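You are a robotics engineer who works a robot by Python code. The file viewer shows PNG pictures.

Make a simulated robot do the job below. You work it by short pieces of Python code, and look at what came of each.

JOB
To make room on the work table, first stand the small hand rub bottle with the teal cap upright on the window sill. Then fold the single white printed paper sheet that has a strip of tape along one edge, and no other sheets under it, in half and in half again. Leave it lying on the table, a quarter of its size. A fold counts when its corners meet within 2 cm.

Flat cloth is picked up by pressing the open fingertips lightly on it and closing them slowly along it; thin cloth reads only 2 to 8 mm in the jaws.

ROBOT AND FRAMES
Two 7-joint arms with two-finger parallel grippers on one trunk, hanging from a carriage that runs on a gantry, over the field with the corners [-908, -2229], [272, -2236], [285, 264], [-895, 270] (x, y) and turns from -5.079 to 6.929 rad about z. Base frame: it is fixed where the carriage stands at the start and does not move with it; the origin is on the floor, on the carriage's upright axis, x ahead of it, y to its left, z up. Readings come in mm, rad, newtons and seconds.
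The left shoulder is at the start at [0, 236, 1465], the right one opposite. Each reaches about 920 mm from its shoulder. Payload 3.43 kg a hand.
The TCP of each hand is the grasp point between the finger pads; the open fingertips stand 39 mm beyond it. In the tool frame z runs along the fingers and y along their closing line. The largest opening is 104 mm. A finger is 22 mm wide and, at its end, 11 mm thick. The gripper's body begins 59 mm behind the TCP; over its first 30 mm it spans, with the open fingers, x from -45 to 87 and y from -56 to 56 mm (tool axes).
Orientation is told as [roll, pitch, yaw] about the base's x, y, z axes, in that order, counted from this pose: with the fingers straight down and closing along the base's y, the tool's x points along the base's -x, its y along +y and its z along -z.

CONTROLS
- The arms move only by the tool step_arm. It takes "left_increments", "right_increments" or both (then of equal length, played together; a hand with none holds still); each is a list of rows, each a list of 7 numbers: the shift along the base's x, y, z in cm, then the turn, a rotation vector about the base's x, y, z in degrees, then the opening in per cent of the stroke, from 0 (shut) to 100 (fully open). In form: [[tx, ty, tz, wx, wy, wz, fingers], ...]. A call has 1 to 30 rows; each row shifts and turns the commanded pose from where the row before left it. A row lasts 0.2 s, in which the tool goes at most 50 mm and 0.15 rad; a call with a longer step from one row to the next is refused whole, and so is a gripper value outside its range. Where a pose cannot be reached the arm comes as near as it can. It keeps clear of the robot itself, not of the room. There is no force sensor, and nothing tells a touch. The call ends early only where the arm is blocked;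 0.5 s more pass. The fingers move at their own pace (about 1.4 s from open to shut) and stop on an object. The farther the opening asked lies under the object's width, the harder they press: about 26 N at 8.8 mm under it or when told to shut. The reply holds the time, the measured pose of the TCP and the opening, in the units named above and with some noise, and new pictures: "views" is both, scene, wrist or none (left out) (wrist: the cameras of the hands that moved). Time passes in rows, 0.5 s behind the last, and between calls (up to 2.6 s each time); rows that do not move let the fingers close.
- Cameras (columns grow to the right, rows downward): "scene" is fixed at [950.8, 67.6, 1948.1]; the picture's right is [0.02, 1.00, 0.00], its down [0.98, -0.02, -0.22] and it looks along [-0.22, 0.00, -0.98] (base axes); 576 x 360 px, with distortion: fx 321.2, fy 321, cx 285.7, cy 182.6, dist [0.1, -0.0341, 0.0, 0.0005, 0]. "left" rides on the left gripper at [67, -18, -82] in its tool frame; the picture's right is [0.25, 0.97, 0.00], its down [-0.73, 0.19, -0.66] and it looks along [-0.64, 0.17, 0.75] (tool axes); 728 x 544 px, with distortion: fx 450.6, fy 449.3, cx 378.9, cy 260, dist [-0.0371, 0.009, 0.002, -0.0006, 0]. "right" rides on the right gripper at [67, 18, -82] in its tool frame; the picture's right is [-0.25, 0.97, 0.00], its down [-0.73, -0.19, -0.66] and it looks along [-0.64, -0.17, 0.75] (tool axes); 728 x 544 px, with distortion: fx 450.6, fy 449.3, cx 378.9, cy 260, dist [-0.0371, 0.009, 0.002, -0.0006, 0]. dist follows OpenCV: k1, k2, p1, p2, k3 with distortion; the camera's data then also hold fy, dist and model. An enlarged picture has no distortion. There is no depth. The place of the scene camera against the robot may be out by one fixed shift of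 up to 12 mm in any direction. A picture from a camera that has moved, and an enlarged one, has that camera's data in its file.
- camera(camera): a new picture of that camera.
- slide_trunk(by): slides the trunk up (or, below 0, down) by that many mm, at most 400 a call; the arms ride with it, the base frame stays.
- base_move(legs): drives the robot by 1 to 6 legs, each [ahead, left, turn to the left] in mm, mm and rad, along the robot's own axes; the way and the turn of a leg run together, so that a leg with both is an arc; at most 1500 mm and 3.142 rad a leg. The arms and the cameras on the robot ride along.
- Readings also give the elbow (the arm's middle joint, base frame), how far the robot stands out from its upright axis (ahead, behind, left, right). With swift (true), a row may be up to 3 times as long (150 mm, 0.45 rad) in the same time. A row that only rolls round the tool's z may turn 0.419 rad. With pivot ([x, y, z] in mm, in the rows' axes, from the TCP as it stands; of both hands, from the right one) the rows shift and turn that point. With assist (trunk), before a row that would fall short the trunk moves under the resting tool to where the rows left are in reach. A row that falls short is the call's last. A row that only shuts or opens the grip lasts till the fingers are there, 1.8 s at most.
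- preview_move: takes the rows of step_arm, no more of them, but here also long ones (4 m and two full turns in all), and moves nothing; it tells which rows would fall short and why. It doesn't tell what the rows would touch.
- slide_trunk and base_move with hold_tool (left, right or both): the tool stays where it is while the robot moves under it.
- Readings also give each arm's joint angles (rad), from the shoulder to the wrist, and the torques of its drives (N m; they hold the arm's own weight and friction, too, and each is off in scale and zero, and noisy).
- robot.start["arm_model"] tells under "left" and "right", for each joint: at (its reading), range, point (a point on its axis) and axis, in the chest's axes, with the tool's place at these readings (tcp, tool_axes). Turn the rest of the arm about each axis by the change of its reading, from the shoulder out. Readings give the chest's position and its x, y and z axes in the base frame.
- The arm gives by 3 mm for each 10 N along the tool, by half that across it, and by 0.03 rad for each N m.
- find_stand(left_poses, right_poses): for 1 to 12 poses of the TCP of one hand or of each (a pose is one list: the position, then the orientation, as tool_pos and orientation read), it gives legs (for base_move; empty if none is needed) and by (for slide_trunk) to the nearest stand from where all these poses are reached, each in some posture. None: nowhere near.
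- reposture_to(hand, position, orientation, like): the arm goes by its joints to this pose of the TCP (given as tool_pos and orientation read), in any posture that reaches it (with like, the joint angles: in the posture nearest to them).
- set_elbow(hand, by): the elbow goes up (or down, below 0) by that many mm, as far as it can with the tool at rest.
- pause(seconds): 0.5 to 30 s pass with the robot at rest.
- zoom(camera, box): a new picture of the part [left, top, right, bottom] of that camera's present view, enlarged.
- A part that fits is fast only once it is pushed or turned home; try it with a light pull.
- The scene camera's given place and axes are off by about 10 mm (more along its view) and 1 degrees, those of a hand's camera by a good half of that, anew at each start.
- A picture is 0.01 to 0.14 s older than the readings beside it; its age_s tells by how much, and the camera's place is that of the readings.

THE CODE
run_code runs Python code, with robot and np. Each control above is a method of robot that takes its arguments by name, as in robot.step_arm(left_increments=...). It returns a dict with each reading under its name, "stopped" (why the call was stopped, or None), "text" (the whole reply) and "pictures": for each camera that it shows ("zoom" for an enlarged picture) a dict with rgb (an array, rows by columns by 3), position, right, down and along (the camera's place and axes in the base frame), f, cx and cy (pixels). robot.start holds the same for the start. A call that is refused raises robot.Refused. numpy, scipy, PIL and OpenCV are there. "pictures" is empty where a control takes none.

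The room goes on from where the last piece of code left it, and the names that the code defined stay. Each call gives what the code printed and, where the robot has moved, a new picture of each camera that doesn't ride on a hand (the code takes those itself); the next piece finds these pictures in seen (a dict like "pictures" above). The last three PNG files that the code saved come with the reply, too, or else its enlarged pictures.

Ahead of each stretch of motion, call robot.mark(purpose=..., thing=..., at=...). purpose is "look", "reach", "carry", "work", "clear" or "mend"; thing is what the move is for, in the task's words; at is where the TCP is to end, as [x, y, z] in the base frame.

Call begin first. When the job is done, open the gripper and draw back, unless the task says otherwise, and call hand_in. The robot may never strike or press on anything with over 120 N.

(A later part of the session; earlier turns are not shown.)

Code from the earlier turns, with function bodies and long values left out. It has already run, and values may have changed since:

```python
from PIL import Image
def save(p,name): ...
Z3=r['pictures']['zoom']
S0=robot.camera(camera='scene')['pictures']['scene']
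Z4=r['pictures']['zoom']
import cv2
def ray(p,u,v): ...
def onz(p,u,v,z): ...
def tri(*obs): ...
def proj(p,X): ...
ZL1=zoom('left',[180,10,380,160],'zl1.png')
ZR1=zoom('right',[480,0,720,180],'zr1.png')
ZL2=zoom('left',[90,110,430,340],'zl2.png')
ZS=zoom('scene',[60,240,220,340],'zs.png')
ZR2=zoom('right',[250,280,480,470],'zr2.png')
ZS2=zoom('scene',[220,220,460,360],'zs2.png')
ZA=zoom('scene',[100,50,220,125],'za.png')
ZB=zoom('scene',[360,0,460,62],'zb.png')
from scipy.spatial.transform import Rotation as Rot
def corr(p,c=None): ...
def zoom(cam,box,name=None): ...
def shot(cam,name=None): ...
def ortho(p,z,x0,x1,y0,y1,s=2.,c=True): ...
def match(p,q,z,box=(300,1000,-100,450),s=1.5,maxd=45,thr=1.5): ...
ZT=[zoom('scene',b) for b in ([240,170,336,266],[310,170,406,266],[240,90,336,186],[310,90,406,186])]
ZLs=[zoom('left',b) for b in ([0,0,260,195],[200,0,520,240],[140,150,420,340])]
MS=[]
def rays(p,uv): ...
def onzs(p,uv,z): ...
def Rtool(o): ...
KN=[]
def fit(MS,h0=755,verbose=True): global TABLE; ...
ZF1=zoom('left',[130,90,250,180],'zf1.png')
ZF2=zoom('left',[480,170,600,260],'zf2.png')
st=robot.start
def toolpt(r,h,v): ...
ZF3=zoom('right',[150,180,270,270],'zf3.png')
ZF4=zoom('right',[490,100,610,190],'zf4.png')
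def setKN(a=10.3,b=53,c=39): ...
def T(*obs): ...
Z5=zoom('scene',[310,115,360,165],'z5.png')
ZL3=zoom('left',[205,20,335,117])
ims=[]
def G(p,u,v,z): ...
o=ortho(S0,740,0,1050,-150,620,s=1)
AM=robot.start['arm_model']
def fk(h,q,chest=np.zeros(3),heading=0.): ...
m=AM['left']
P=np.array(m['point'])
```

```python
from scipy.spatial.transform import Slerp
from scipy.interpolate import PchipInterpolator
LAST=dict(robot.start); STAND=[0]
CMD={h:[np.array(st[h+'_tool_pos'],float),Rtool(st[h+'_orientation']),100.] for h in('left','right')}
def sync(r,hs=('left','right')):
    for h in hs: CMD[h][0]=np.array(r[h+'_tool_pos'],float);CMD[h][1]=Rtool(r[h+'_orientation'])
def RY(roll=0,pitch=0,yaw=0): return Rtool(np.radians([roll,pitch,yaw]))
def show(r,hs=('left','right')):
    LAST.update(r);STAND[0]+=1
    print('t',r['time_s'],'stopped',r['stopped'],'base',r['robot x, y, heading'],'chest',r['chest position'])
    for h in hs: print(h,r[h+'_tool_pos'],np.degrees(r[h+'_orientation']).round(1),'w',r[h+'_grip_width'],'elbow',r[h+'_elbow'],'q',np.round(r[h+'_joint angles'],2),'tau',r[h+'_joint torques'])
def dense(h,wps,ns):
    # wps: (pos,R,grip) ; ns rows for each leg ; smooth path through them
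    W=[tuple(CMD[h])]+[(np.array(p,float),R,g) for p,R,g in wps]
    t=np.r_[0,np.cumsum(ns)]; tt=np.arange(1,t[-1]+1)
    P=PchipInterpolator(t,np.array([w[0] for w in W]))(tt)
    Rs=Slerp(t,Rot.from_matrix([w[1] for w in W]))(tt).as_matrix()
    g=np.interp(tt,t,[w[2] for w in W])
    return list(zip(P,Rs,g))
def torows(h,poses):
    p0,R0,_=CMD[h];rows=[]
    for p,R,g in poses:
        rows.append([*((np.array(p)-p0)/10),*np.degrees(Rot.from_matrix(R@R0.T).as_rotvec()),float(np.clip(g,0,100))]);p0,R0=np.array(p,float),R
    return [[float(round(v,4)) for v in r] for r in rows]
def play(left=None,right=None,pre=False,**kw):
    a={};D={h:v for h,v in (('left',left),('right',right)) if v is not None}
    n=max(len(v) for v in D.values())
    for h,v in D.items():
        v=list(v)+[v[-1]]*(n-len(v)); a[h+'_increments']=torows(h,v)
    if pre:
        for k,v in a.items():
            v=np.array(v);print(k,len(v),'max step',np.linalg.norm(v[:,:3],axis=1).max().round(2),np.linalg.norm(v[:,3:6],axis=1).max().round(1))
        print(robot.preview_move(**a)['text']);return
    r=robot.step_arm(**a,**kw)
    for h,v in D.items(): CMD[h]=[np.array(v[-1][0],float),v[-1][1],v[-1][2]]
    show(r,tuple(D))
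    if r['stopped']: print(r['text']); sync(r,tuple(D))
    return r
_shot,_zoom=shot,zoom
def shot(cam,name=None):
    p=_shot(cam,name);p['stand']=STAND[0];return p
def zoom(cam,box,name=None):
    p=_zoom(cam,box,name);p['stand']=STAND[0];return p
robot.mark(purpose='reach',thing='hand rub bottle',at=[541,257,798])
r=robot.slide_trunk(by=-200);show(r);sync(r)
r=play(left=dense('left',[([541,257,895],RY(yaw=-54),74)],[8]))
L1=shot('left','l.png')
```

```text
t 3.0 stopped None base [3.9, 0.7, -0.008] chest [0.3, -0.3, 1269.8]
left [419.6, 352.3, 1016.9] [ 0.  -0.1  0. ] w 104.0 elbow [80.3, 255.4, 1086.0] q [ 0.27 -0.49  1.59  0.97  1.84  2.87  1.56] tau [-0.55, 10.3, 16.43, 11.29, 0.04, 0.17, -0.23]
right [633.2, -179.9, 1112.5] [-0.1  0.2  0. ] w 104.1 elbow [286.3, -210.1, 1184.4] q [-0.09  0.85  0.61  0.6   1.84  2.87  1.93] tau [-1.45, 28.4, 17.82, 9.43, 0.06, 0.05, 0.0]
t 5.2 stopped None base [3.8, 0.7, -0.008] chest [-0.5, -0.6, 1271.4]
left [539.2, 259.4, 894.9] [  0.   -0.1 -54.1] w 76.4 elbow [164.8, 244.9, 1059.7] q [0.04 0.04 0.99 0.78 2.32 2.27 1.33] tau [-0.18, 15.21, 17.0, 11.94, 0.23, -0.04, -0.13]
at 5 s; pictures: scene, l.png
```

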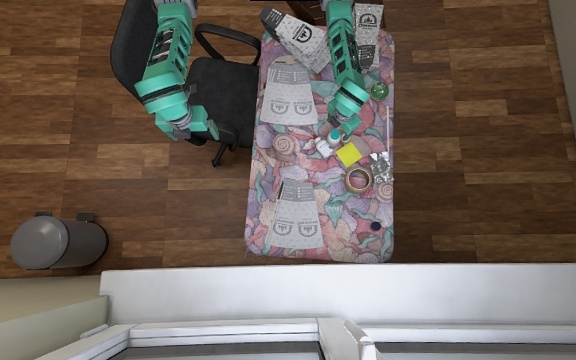

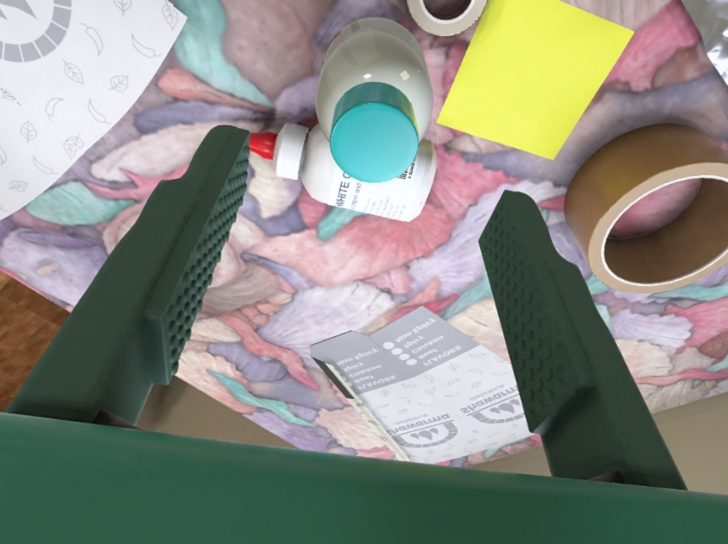

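```python
def addview(cam,boxes,refs,box=(300,1000,-100,450),s=2):
    out=[]
    for b in boxes:
        z=zoom(cam,b) if b is not None else shot(cam); out.append(z)
        for a in refs:
            m=match(a,z,TABLE,box=box,s=s,maxd=15,thr=1.)
            if m and len(m[2])>25: MS.append(m);print(a['cam'],len(m[2]),end='; ')
    return out
V1=addview('left',[None],ZT+ZLs)
fit(MS)
ZC=zoom('left',[290,0,470,200],'zc.png')
rgb=ZC['rgb'].astype(int); 
print('cap',T((Z3,239,95),(ZL1,292,262),(L1,374,142)), G(L1,374,142,821))
print(robot.pause.__doc__ if hasattr(robot.pause,'__doc__') else '')
ims=[]
for z in (821,775,740):
    o=ortho(L1,z,480,610,190,320,s=3).copy()
    cv2.circle(o,(int((256.6-190)*3),int((540.7-480)*3)),2,(255,0,0),-1);cv2.circle(o,(int((256.6-190)*3),int((540.7-480)*3)),75,(255,0,0),1)
    ims.append(o)
Image.fromarray(np.hstack(ims)).save('c.png')
```

```text
scene 366; scene 285; scene 436; scene 334; left 489; left 272; left 240; scene [-0.2 10.3  3.9] [-0.46 -0.1   0.48] sd [1.4 1.2 1. ]
left [ 1.4 -2.8 -6.5] [-0.27  0.19  0.25] sd [0.4 0.5 0.6]
right [ 1.1 -2.8 -7.6] [0.43 0.14 0.54] sd [0.6 0.6 0.8]
table 739.8 +- 0.8 rms 0.33
[ 0.   0.9 -0.1 -1.1 -0.4  0.6  0.6 -1.3 -0.4  1.  -0.8 -0.4  0.5  0.6
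  0.4 -0.9 -0.3 -0.   0.2 -0.3  0.1  0.4  0.1  0. ]
cap (array([540.6, 256.6, 820.7]), [0.2, 0.2, 0.0]) [540.6 256.7 821. ]
None
at 5 s; pictures: zc.png, c.png
```

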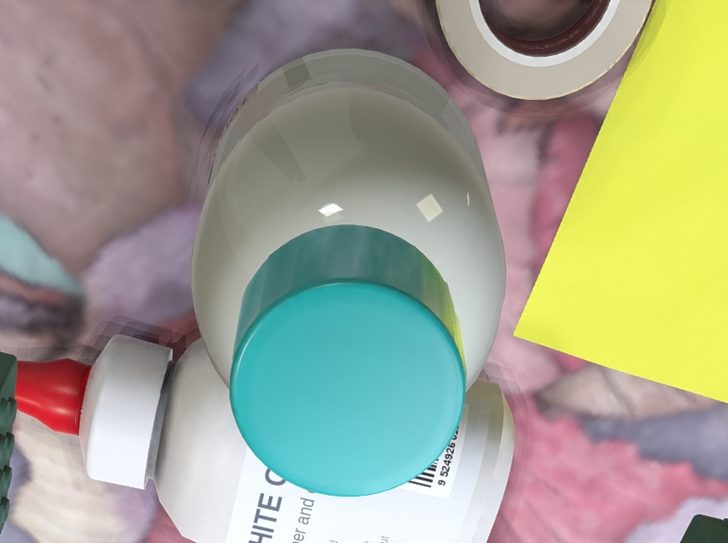

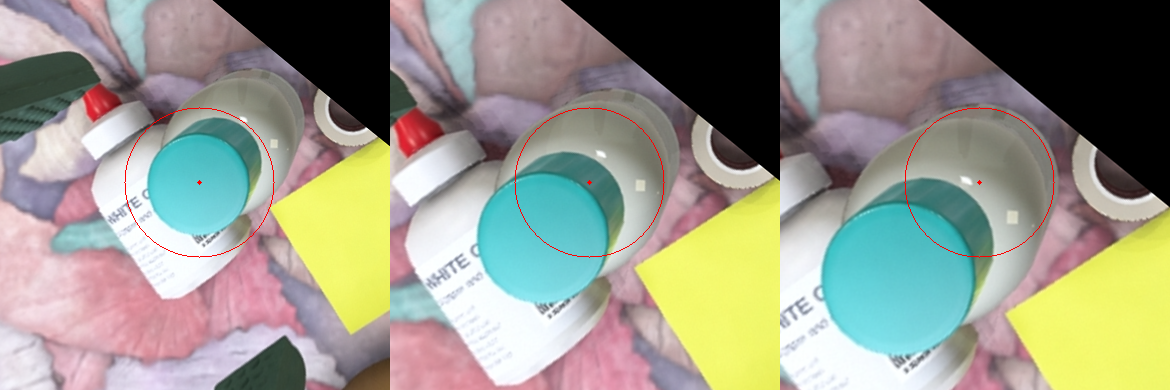

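```python
robot.mark(purpose='reach',thing='hand rub bottle',at=[540.6,256.6,793])
Rg=RY(yaw=-54)
r=play(left=dense('left',[([541,256.6,850],Rg,74),([540.8,256.6,802],Rg,74),([540.8,256.6,793],Rg,74)],[2,2,1]))
L2=shot('left','l.png')
```

```text
t 6.7 stopped None base [3.9, 0.7, -0.008] chest [0.4, 0.3, 1265.6]
left [538.6, 255.6, 794.7] [  0.    0.1 -54. ] w 76.4 elbow [163.1, 241.5, 1024.6] q [0.04 0.09 0.76 0.78 2.49 1.99 1.5 ] tau [-0.86, 15.14, 15.87, 11.55, 0.2, 0.08, -0.16]
at 7 s; pictures: scene, l.png
```

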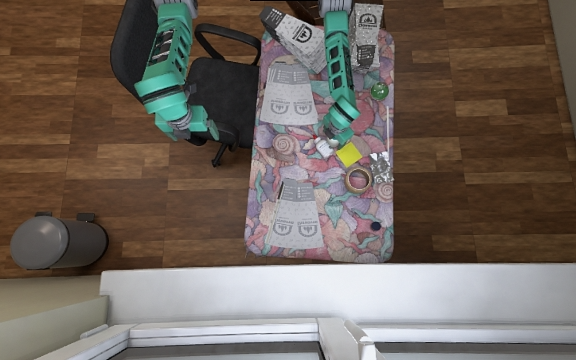

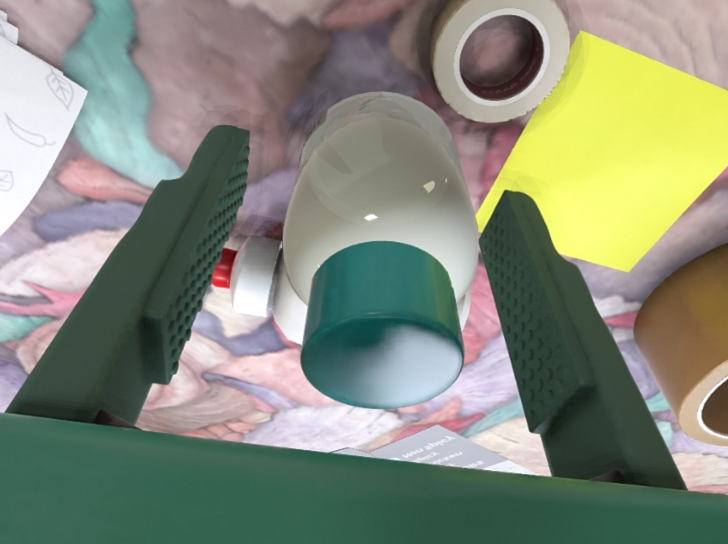

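```python
r=play(left=[([541.6,257,793],Rg,38)]*4)
print(r['left_grip_width'])
Lg=shot('left','l.png')
if 45<r['left_grip_width']<56:
    GRASP=dict(r)
    robot.mark(purpose='carry',thing='hand rub bottle',at=[600,280,1180])
    path=dense('left',[([541,258,815],Rg,38),([541,259,900],Rg,38),([570,260,1060],RY(yaw=-30),38),([600,260,1175],RY(yaw=0),38)],[1,2,4,4])
    play(left=path,pre=True)
```

```text
t 8.4 stopped None base [3.9, 0.7, -0.008] chest [0.3, 0.3, 1265.6]
left [540.0, 256.9, 795.0] [  0.   0. -54.] w 52.5 elbow [162.2, 239.8, 1027.6] q [0.04 0.1  0.75 0.77 2.49 1.99 1.51] tau [-0.57, 15.99, 15.89, 11.47, -0.01, 0.12, -0.24]
52.5
left_increments 11 max step 4.58 7.5
every row is in reach
at 8 s; pictures: scene, l.png
```

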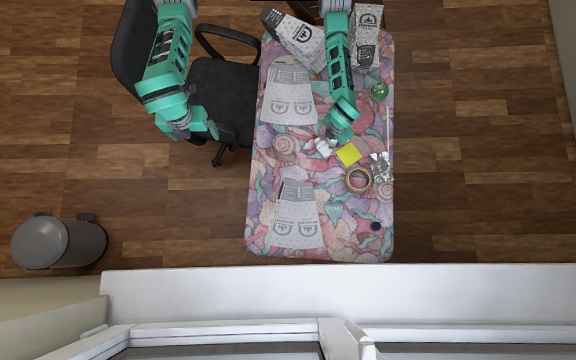

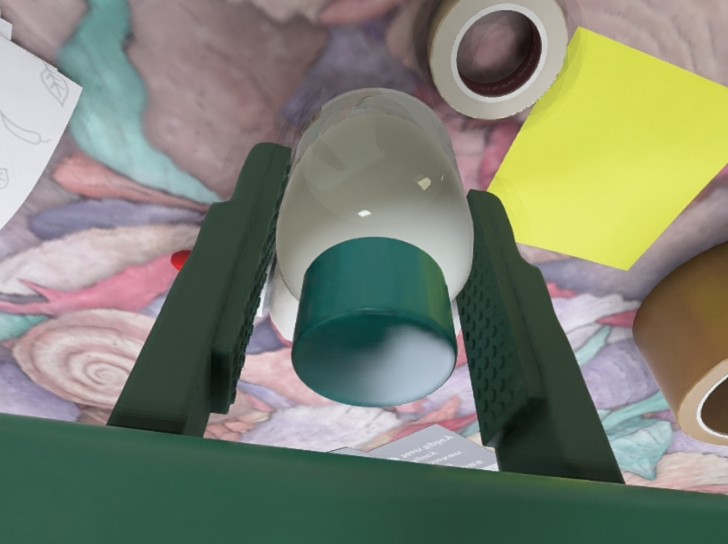

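```python
path=dense('left',[([541,258,815],Rg,38),([541,259,900],Rg,38),([555,265,1040],RY(yaw=-30),38),([590,275,1160],RY(yaw=0),38)],[1,2,4,4])
r=play(left=path)
print('stands out',r['stands out'])
for z in (1380,1400,1420): print('box',z,G(ZA,235,245,z))
for z in (1440,1460): print('ring',z,G(ZA,170,180,z))
for z in (1480,1520,1560): print('link',z,G(ZA,140,105,z))
a=shot('left','l.png')
b=zoom('scene',[300,110,396,200],'b.png')
```

```text
t 11.1 stopped None base [3.9, 0.7, -0.008] chest [0.1, 0.2, 1265.6]
left [589.9, 275.1, 1161.4] [-0.3  0.2 -0.1] w 39.7 elbow [241.6, 251.2, 1230.3] q [0.07 0.69 1.23 0.13 1.83 2.88 1.76] tau [-1.08, 19.88, 14.99, 10.91, 0.1, 0.07, -0.2]
stands out [693.0, 94.0, 332.0, 313.0]
box 1380 [ 678.3 -179.9 1380. ]
box 1400 [ 688.3 -171.1 1400. ]
box 1420 [ 698.3 -162.3 1420. ]
ring 1440 [ 682.8 -178.1 1440. ]
ring 1460 [ 693.8 -168.3 1460. ]
link 1480 [ 677.6 -170.3 1480. ]
link 1520 [ 702.  -149.8 1520. ]
link 1560 [ 726.5 -129.2 1560. ]
at 11 s; pictures: scene, l.png, b.png
```

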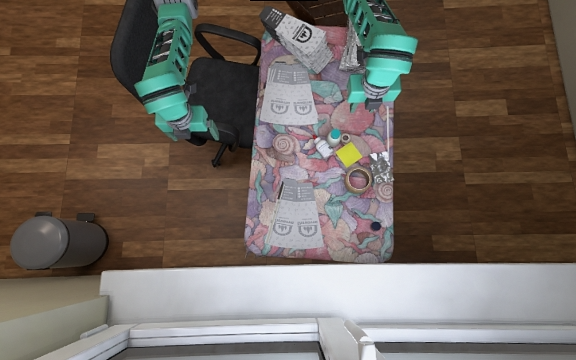

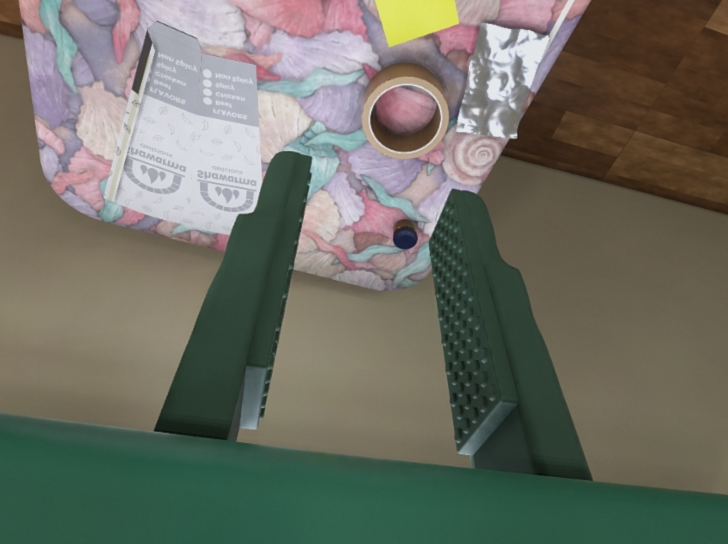

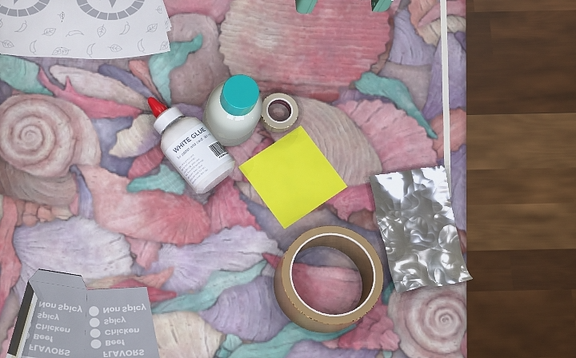

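```python
Z7=zoom('scene',[310,115,360,165])
def up(p,box,s=3):
    return np.array(Image.fromarray(p['rgb'].astype(np.uint8)).crop(box).resize(((box[2]-box[0])*s,(box[3]-box[1])*s),Image.BICUBIC))
Image.fromarray(np.hstack([up(Z5,(180,80,400,260)),up(Z7,(180,80,400,260))])).save('a.png')
def rings(p,box,s,prof,c=(540.6,256.6)):
    im=up(p,box,s).copy();t=np.linspace(0,2*np.pi,90)
    for z,rr in prof:
        uv=(proj(corr(p),np.c_[c[0]+rr*np.cos(t),c[1]+rr*np.sin(t),z+0*t])-box[:2]+.5)*s
        cv2.polylines(im,[uv.astype(np.int32)],True,(255,0,0),1)
    return im
prof=[(740,26),(756,26),(772,26),(803,17),(821,17)]
Image.fromarray(np.hstack([rings(L2,(250,70,520,420),2,prof),rings(Lg,(250,70,520,420),2,prof)])).save('b.png')
Image.fromarray(np.hstack([up(L2,(250,70,520,420),2),up(Lg,(250,70,520,420),2)])).save('c.png')
```

```text
at 11 s; pictures: a.png, b.png, c.png
```

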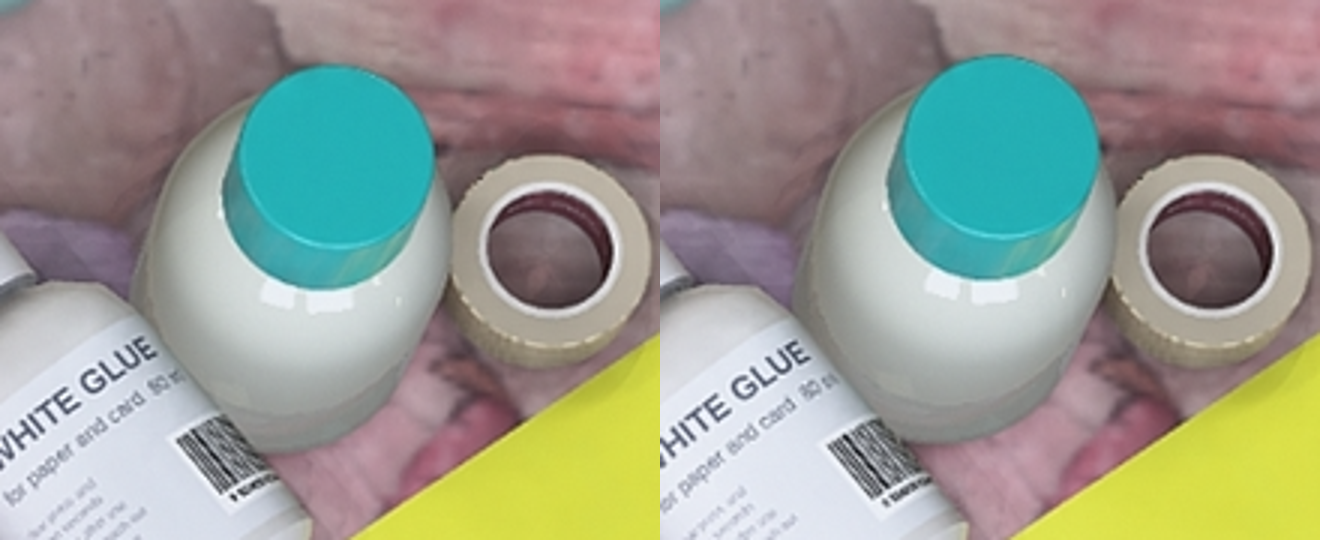

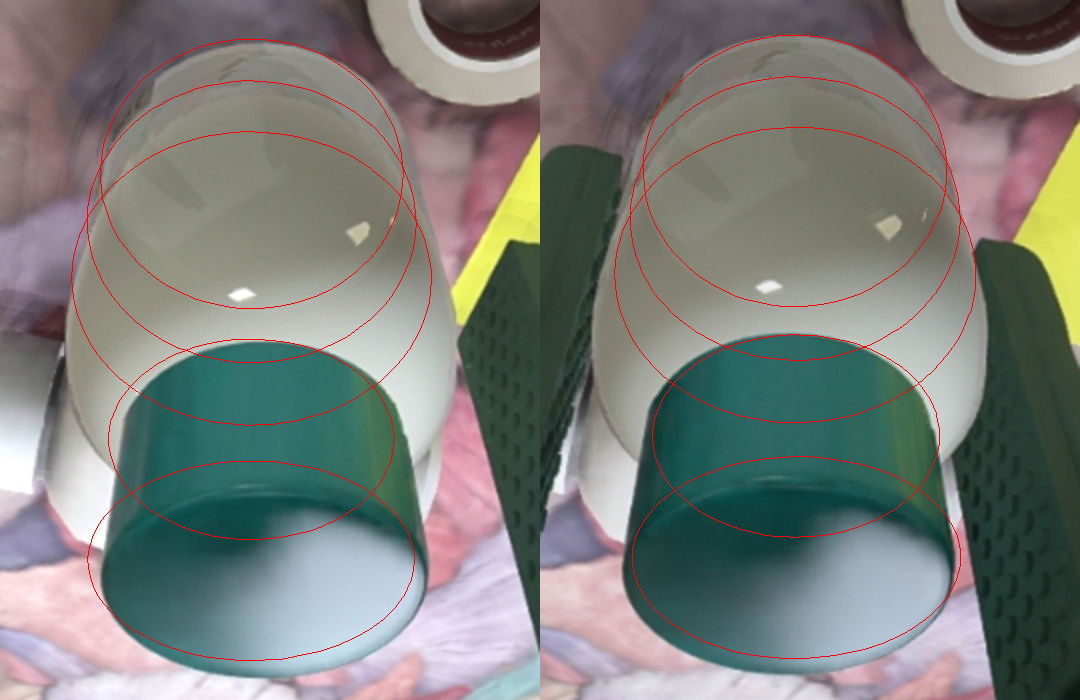

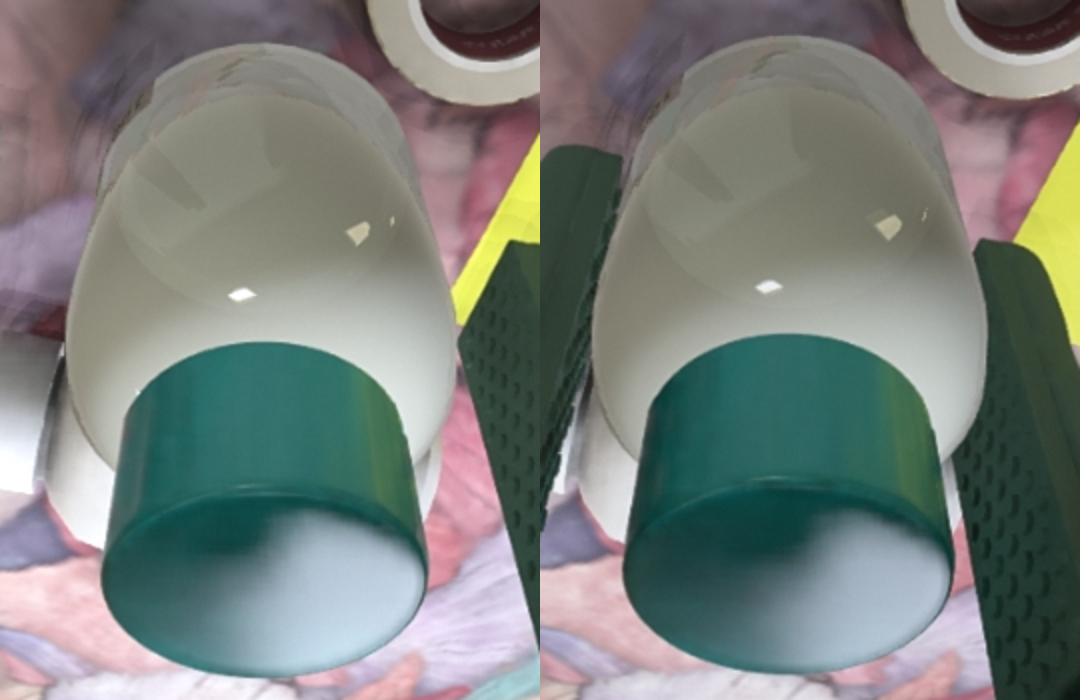

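```python
robot.mark(purpose='mend',thing='hand rub bottle',at=[539.5,257,786])
r=play(left=dense('left',[([555,262,1030],RY(yaw=-30),60),([541,257.5,890],Rg,74),([540.5,257.5,830],Rg,74),([540.5,257.5,794],Rg,74),([540.5,257.5,785],Rg,74)],[4,4,2,2,1]))
L3=shot('left','l.png')
Image.fromarray(rings(L3,(230,50,540,440),2,prof,c=(538.9,257.1))).save('b.png')
```

```text
t 14.0 stopped None base [3.9, 0.7, -0.008] chest [0.2, -0.1, 1263.3]
left [539.1, 258.5, 785.3] [  0.1   0.  -53.9] w 76.3 elbow [163.0, 241.6, 1043.8] q [0.04 0.05 0.92 0.59 2.53 1.9  1.55] tau [-0.56, 15.3, 16.53, 11.58, 0.04, 0.06, -0.16]
at 14 s; pictures: scene, l.png, b.png
```

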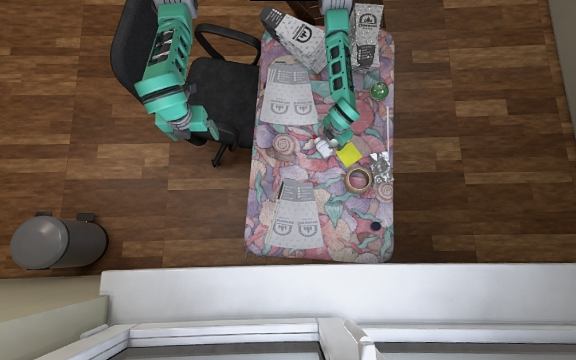

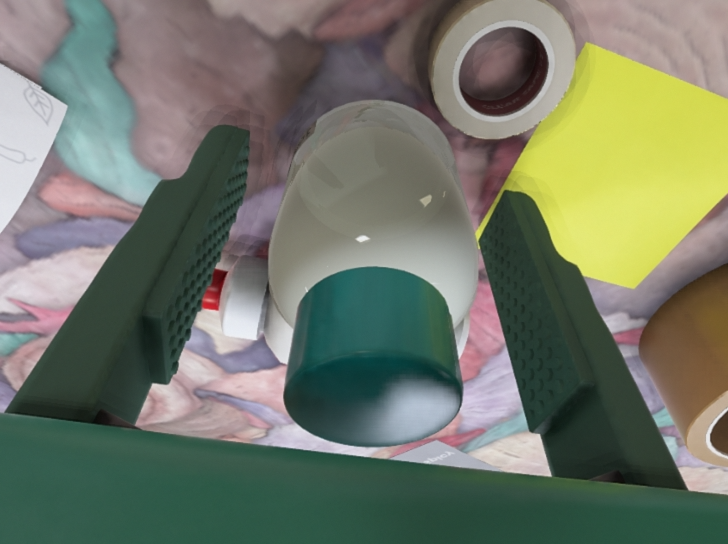

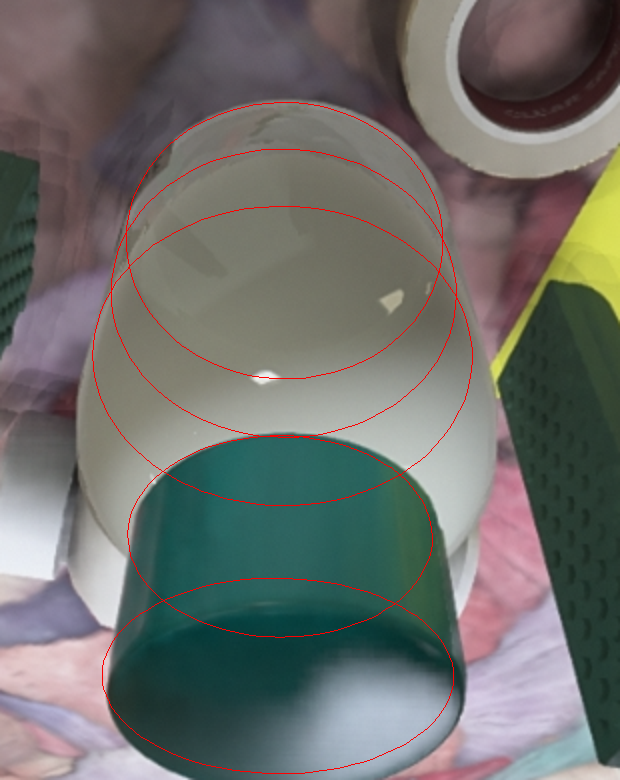

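```python
p0=CMD['left'][0].copy()
r=play(left=[(p0,Rg,0)]*3)
GRASP=dict(r);Lg=shot('left')
robot.mark(purpose='carry',thing='hand rub bottle',at=[540.5,258,830])
r=play(left=dense('left',[(p0+[0,0.3,8],Rg,0),(p0+[0,0.8,45],Rg,0)],[2,3]))
L4=shot('left')
Image.fromarray(np.hstack([Lg['rgb'],L4['rgb']]).astype(np.uint8)).save('a.png')
```

```text
t 15.8 stopped None base [3.9, 0.7, -0.008] chest [0.1, -0.1, 1263.3]
left [538.8, 258.6, 785.0] [  0.1  -0.1 -53.9] w 52.4 elbow [163.0, 241.6, 1043.8] q [0.04 0.05 0.92 0.59 2.53 1.89 1.55] tau [-0.46, 15.35, 16.43, 11.51, 0.08, 0.09, -0.21]
t 17.3 stopped None base [3.9, 0.7, -0.008] chest [0.5, -0.4, 1267.1]
left [539.9, 257.7, 831.4] [  0.1   0.  -53.9] w 52.4 elbow [161.9, 243.1, 1054.1] q [0.04 0.02 1.02 0.61 2.47 2.02 1.49] tau [-0.88, 16.14, 16.41, 11.58, 0.18, 0.05, -0.2]
at 17 s; pictures: scene, a.png
```

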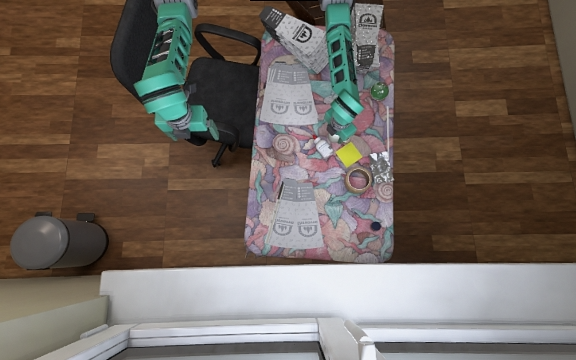

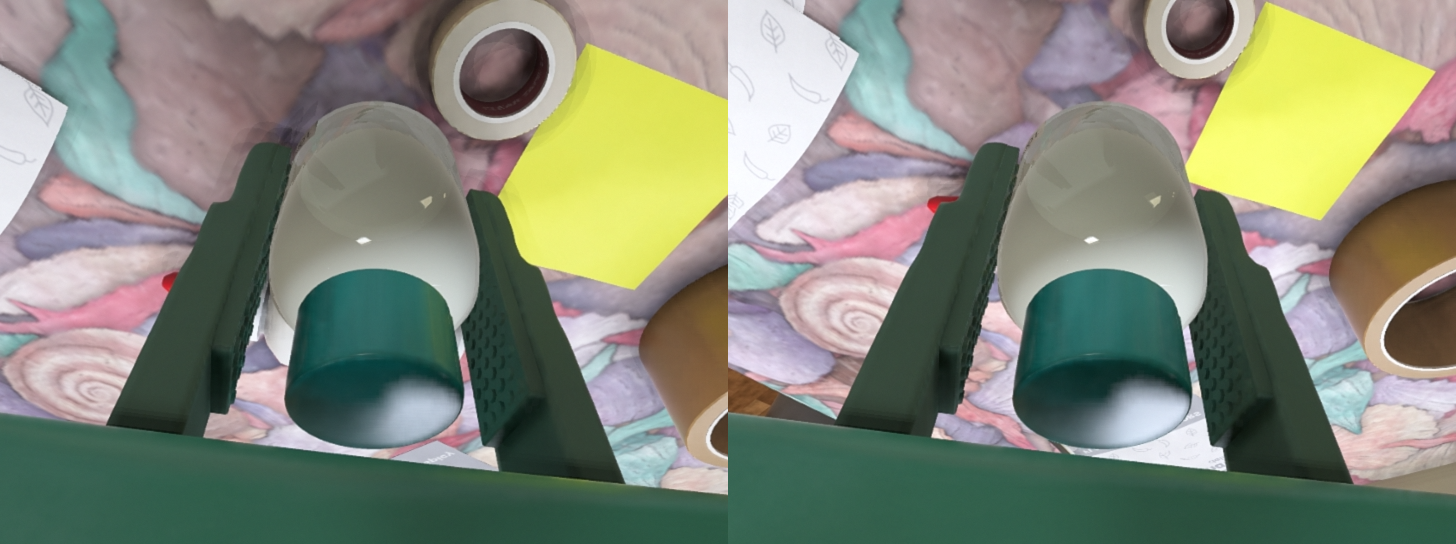

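```python
robot.mark(purpose='carry',thing='hand rub bottle',at=[1042,390,1095])
r=play(left=dense('left',[([541,259,890],Rg,0),([548,275,1020],RY(yaw=-25),0),([560,300,1145],RY(yaw=10),0)],[2,4,5]))
a=shot('left','l.png')
print(np.abs(a['rgb'][270:440,290:460].astype(float)-L4['rgb'][270:440,290:460]).mean())
```

```text
t 19.9 stopped None base [3.9, 0.7, -0.008] chest [0.2, -0.5, 1266.7]
left [559.9, 301.5, 1144.1] [ 0.1 -0.1  9.9] w 52.4 elbow [210.4, 261.1, 1212.1] q [0.12 0.48 1.43 0.15 1.83 2.88 1.88] tau [-1.15, 19.34, 14.86, 11.94, 0.18, 0.02, -0.25]
37.22870818915801
at 20 s; pictures: scene, l.png
```

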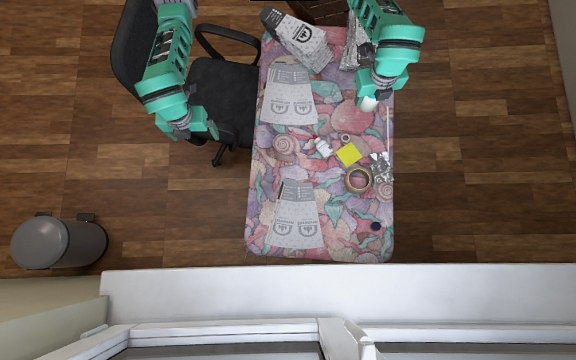

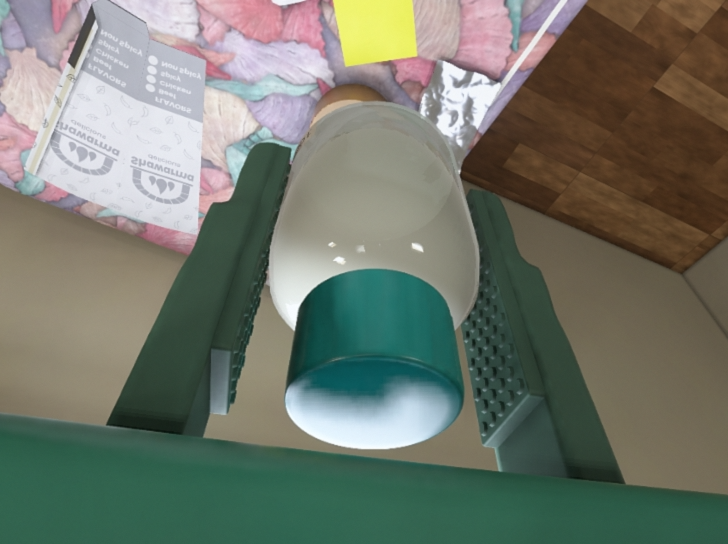

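```python
def leg(dx,dy,th):
    if abs(th)<1e-6: return [dx,dy,0.]
    V=np.array([[np.sin(th),-(1-np.cos(th))],[1-np.cos(th),np.sin(th)]])/th
    a=np.linalg.solve(V,[dx,dy]);return [float(a[0]),float(a[1]),float(th)]
print(leg(275,70,-0.52))
r=robot.base_move(legs=[leg(275,70,-0.52)]);show(r);sync(r);print(r['chest axes'],r['stands out'])
L5=shot('left','l.png');R5=shot('right','r.png')
```

```text
[250.57522600621976, 139.91551207431047, -0.52]
t 22.3 stopped None base [270.6, 75.1, -0.513] chest [268.4, 75.8, 1266.2]
left [904.9, 63.5, 1145.2] [ -0.1  -0.1 -19.4] w 52.4 elbow [583.9, 195.6, 1213.9] q [0.12 0.48 1.43 0.15 1.83 2.88 1.88] tau [-0.76, 18.25, 15.21, 11.68, 0.15, 0.11, -0.16]
right [733.2, -392.2, 1112.3] [  0.1   0.1 -29.4] w 104.1 elbow [412.2, -249.1, 1179.3] q [-0.09  0.86  0.62  0.59  1.84  2.87  1.92] tau [-1.13, 26.64, 17.23, 9.13, 0.08, -0.01, -0.01]
[[0.8716, -0.4902, -0.0002], [0.4902, 0.8716, 0.0], [0.0002, -0.0001, 1.0]] [693.0, 94.0, 360.0, 313.0]
at 22 s; pictures: scene, l.png, r.png
```

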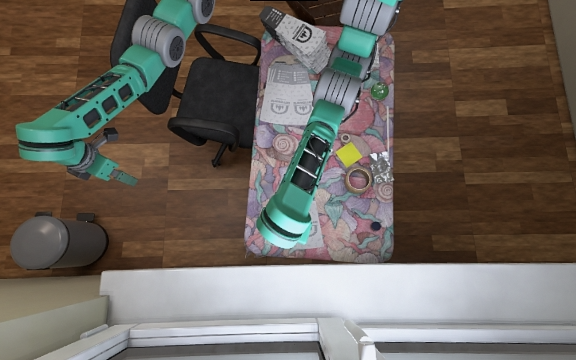

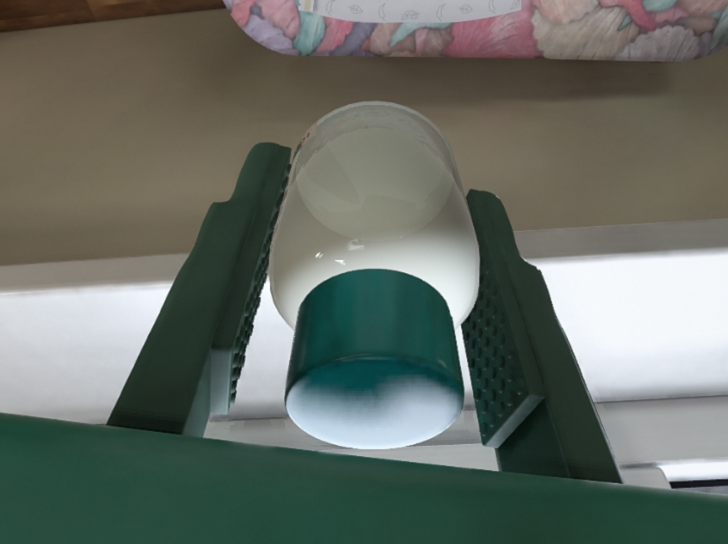

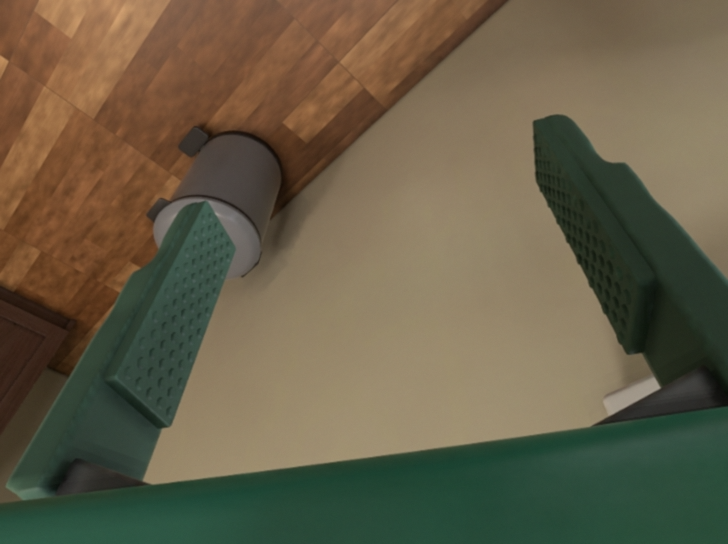

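```python
o1,d1=ray(corr(ZS2),0,126);o2,d2=ray(corr(ZS2),570,115);nrm=np.cross(d1,d2)
za=zoom('left',[0,230,200,380],'a.png');zb=zoom('left',[540,200,728,341],'b.png')
def online(p,u,v):
    o,d=ray(corr(p),u,v);return (o+d*((o1-o)@nrm)/(d@nrm)).round(1)
print(online(L5,10,292),online(L5,150,283),online(L5,600,257),online(L5,720,252))
m=match(ZT[0],L5,TABLE,box=(880,1000,-100,300),s=2,maxd=20,thr=1.)
if m: 
    d=onzs(corr(m[1]),m[3],TABLE)-onzs(corr(m[0]),m[2],TABLE);print(len(d),d.mean(0),d.std(0))
path=dense('left',[([960,260,1143],RY(yaw=-8),0),([1030,380,1128],RY(yaw=0),0),([1042,390,1110],RY(yaw=0),0)],[6,4,2])
play(left=path,pre=True)
```

```text
[ 991.  -152.5 1049.7] [ 991.7  -68.8 1049.4] [ 993.6  176.4 1050.1] [ 994.   238.9 1051.7]
211 [-6.24340032e-01  1.18478793e+00 -1.15303238e-13] [3.10051280e-01 3.75232960e-01 4.21161182e-14]
left_increments 12 max step 4.23 2.0
every row is in reach
at 22 s; pictures: scene, a.png, b.png
```

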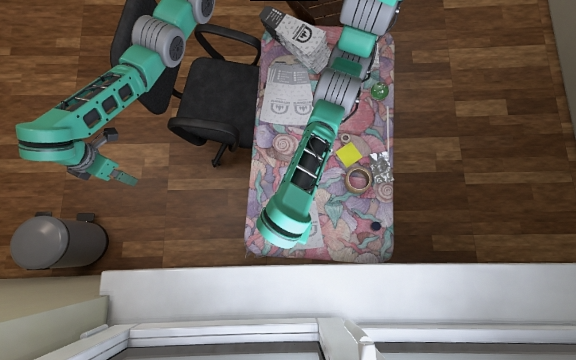

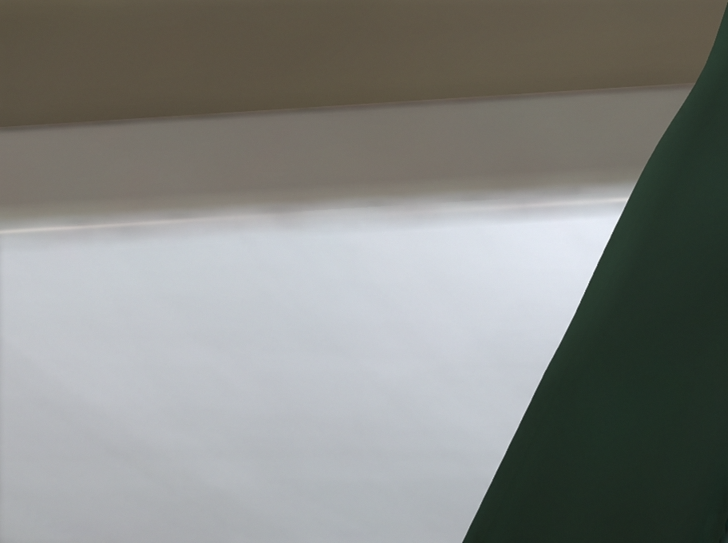

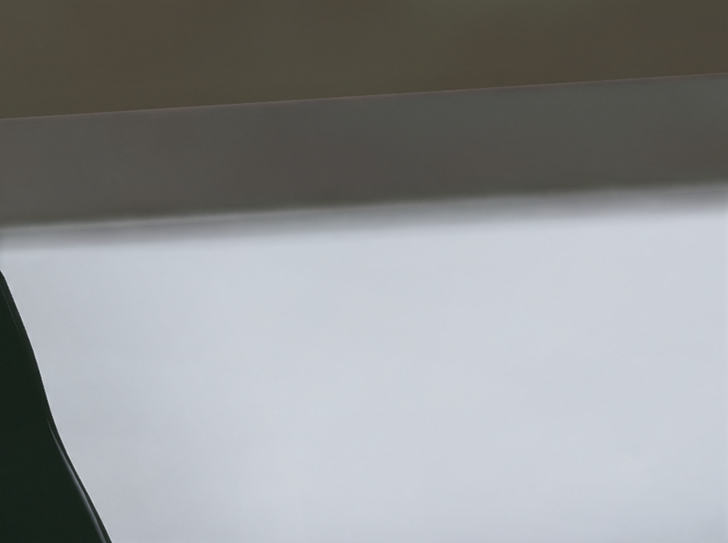

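```python
path=dense('left',[([960,260,1143],RY(yaw=-8),0),([1030,380,1128],RY(yaw=0),0),([1042,390,1104],RY(yaw=0),0)],[6,4,2])
r=play(left=path)
L6=shot('left','l.png');a=zoom('scene',[320,230,480,330],'a.png')
```

```text
t 25.1 stopped None base [270.9, 75.1, -0.513] chest [269.7, 76.3, 1263.2]
left [1041.9, 391.0, 1103.6] [ 0.   0.  -0.3] w 52.4 elbow [678.6, 330.3, 1226.4] q [0.68 1.03 0.58 0.3  2.18 2.48 2.01] tau [-0.54, 23.65, 16.69, 11.78, 0.2, 0.05, -0.1]
at 25 s; pictures: scene, l.png, a.png
```

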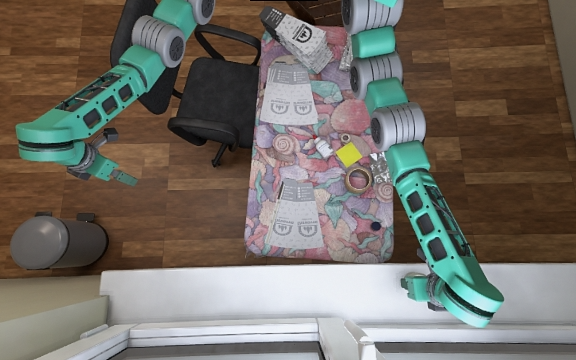

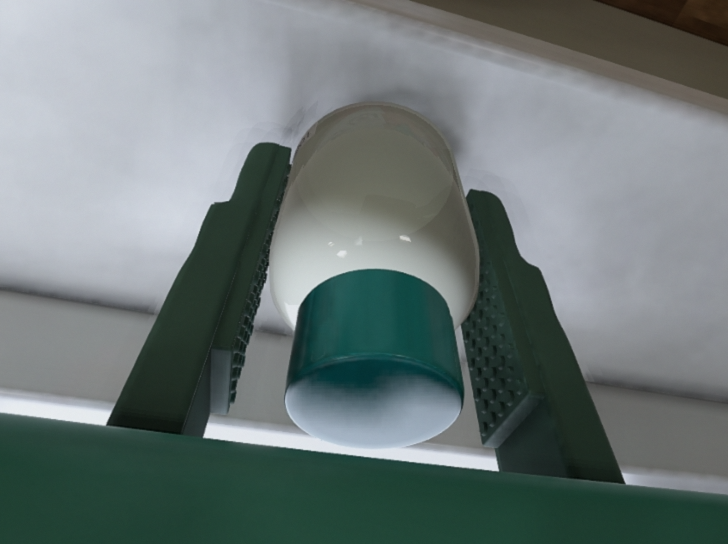

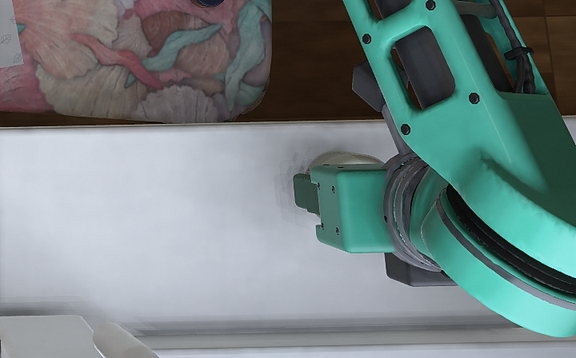

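```python
r=play(left=dense('left',[([1043,390,1097],RY(),0),([1043,390,1093.5],RY(),0)],[2,2]))
L7=shot('left','l.png')
```

```text
t 26.0 stopped None base [270.9, 75.1, -0.513] chest [269.8, 76.4, 1263.3]
left [1043.9, 390.1, 1094.1] [ 0.   0.  -0.3] w 52.4 elbow [683.9, 331.5, 1222.0] q [0.68 1.02 0.56 0.32 2.19 2.46 2.02] tau [-1.24, 22.35, 15.31, 10.73, 0.13, -0.06, -0.11]
at 26 s; pictures: scene, l.png
```

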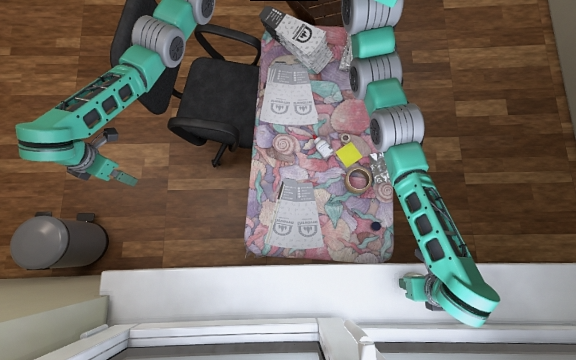

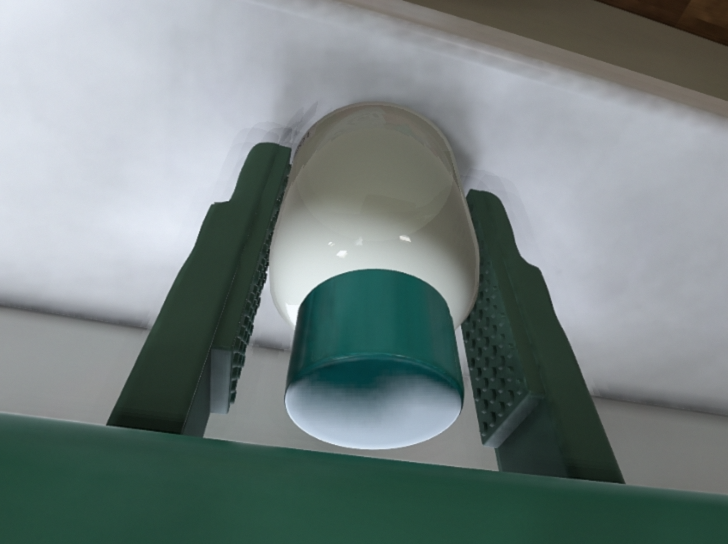

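```python
robot.mark(purpose='clear',thing='hand rub bottle',at=[900,340,1190])
p0=CMD['left'][0].copy()
path=[(p0,RY(),82)]*2
CM=CMD['left'][2];CMD['left'][2]=82
path+=dense('left',[(p0+[-1,0,30],RY(),82),(p0+[-12,0,95],RY(),82),([900,340,1195],RY(),82)],[2,2,4])
r=play(left=path)
L8=shot('left','l.png');ZB1=zoom('scene',[370,240,470,320],'a.png')
```

```text
Traceback (most recent call last):
  File "code25", line 7, in <module>
    r=play(left=path)
  File "code12", line 35, in play
    r=robot.step_arm(**a,**kw)
Refused: row 10 steps farther than a row can; nothing moved
at 26 s; pictures: scene
```

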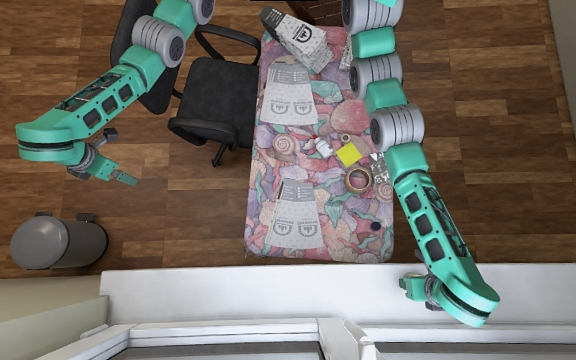

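```python
path=[(p0,RY(),82)]*2
path+=dense('left',[(p0+[-1,0,30],RY(),82),(p0+[-8,0,95],RY(),82),([900,340,1195],RY(),82)],[2,2,5])
r=play(left=path)
L8=shot('left','l.png');ZB1=zoom('scene',[370,240,470,320],'a.png')
```

```text
t 29.3 stopped None base [271.0, 75.1, -0.513] chest [269.9, 75.2, 1263.6]
left [978.4, 367.5, 1193.8] [ 0.  -0.1 -0.4] w 85.6 elbow [632.5, 318.1, 1262.4] q [0.66 0.85 1.19 0.02 1.84 2.86 1.7 ] tau [-0.85, 21.53, 14.83, 10.91, 0.03, 0.2, -0.23]
at 29 s; pictures: scene, l.png, a.png
```

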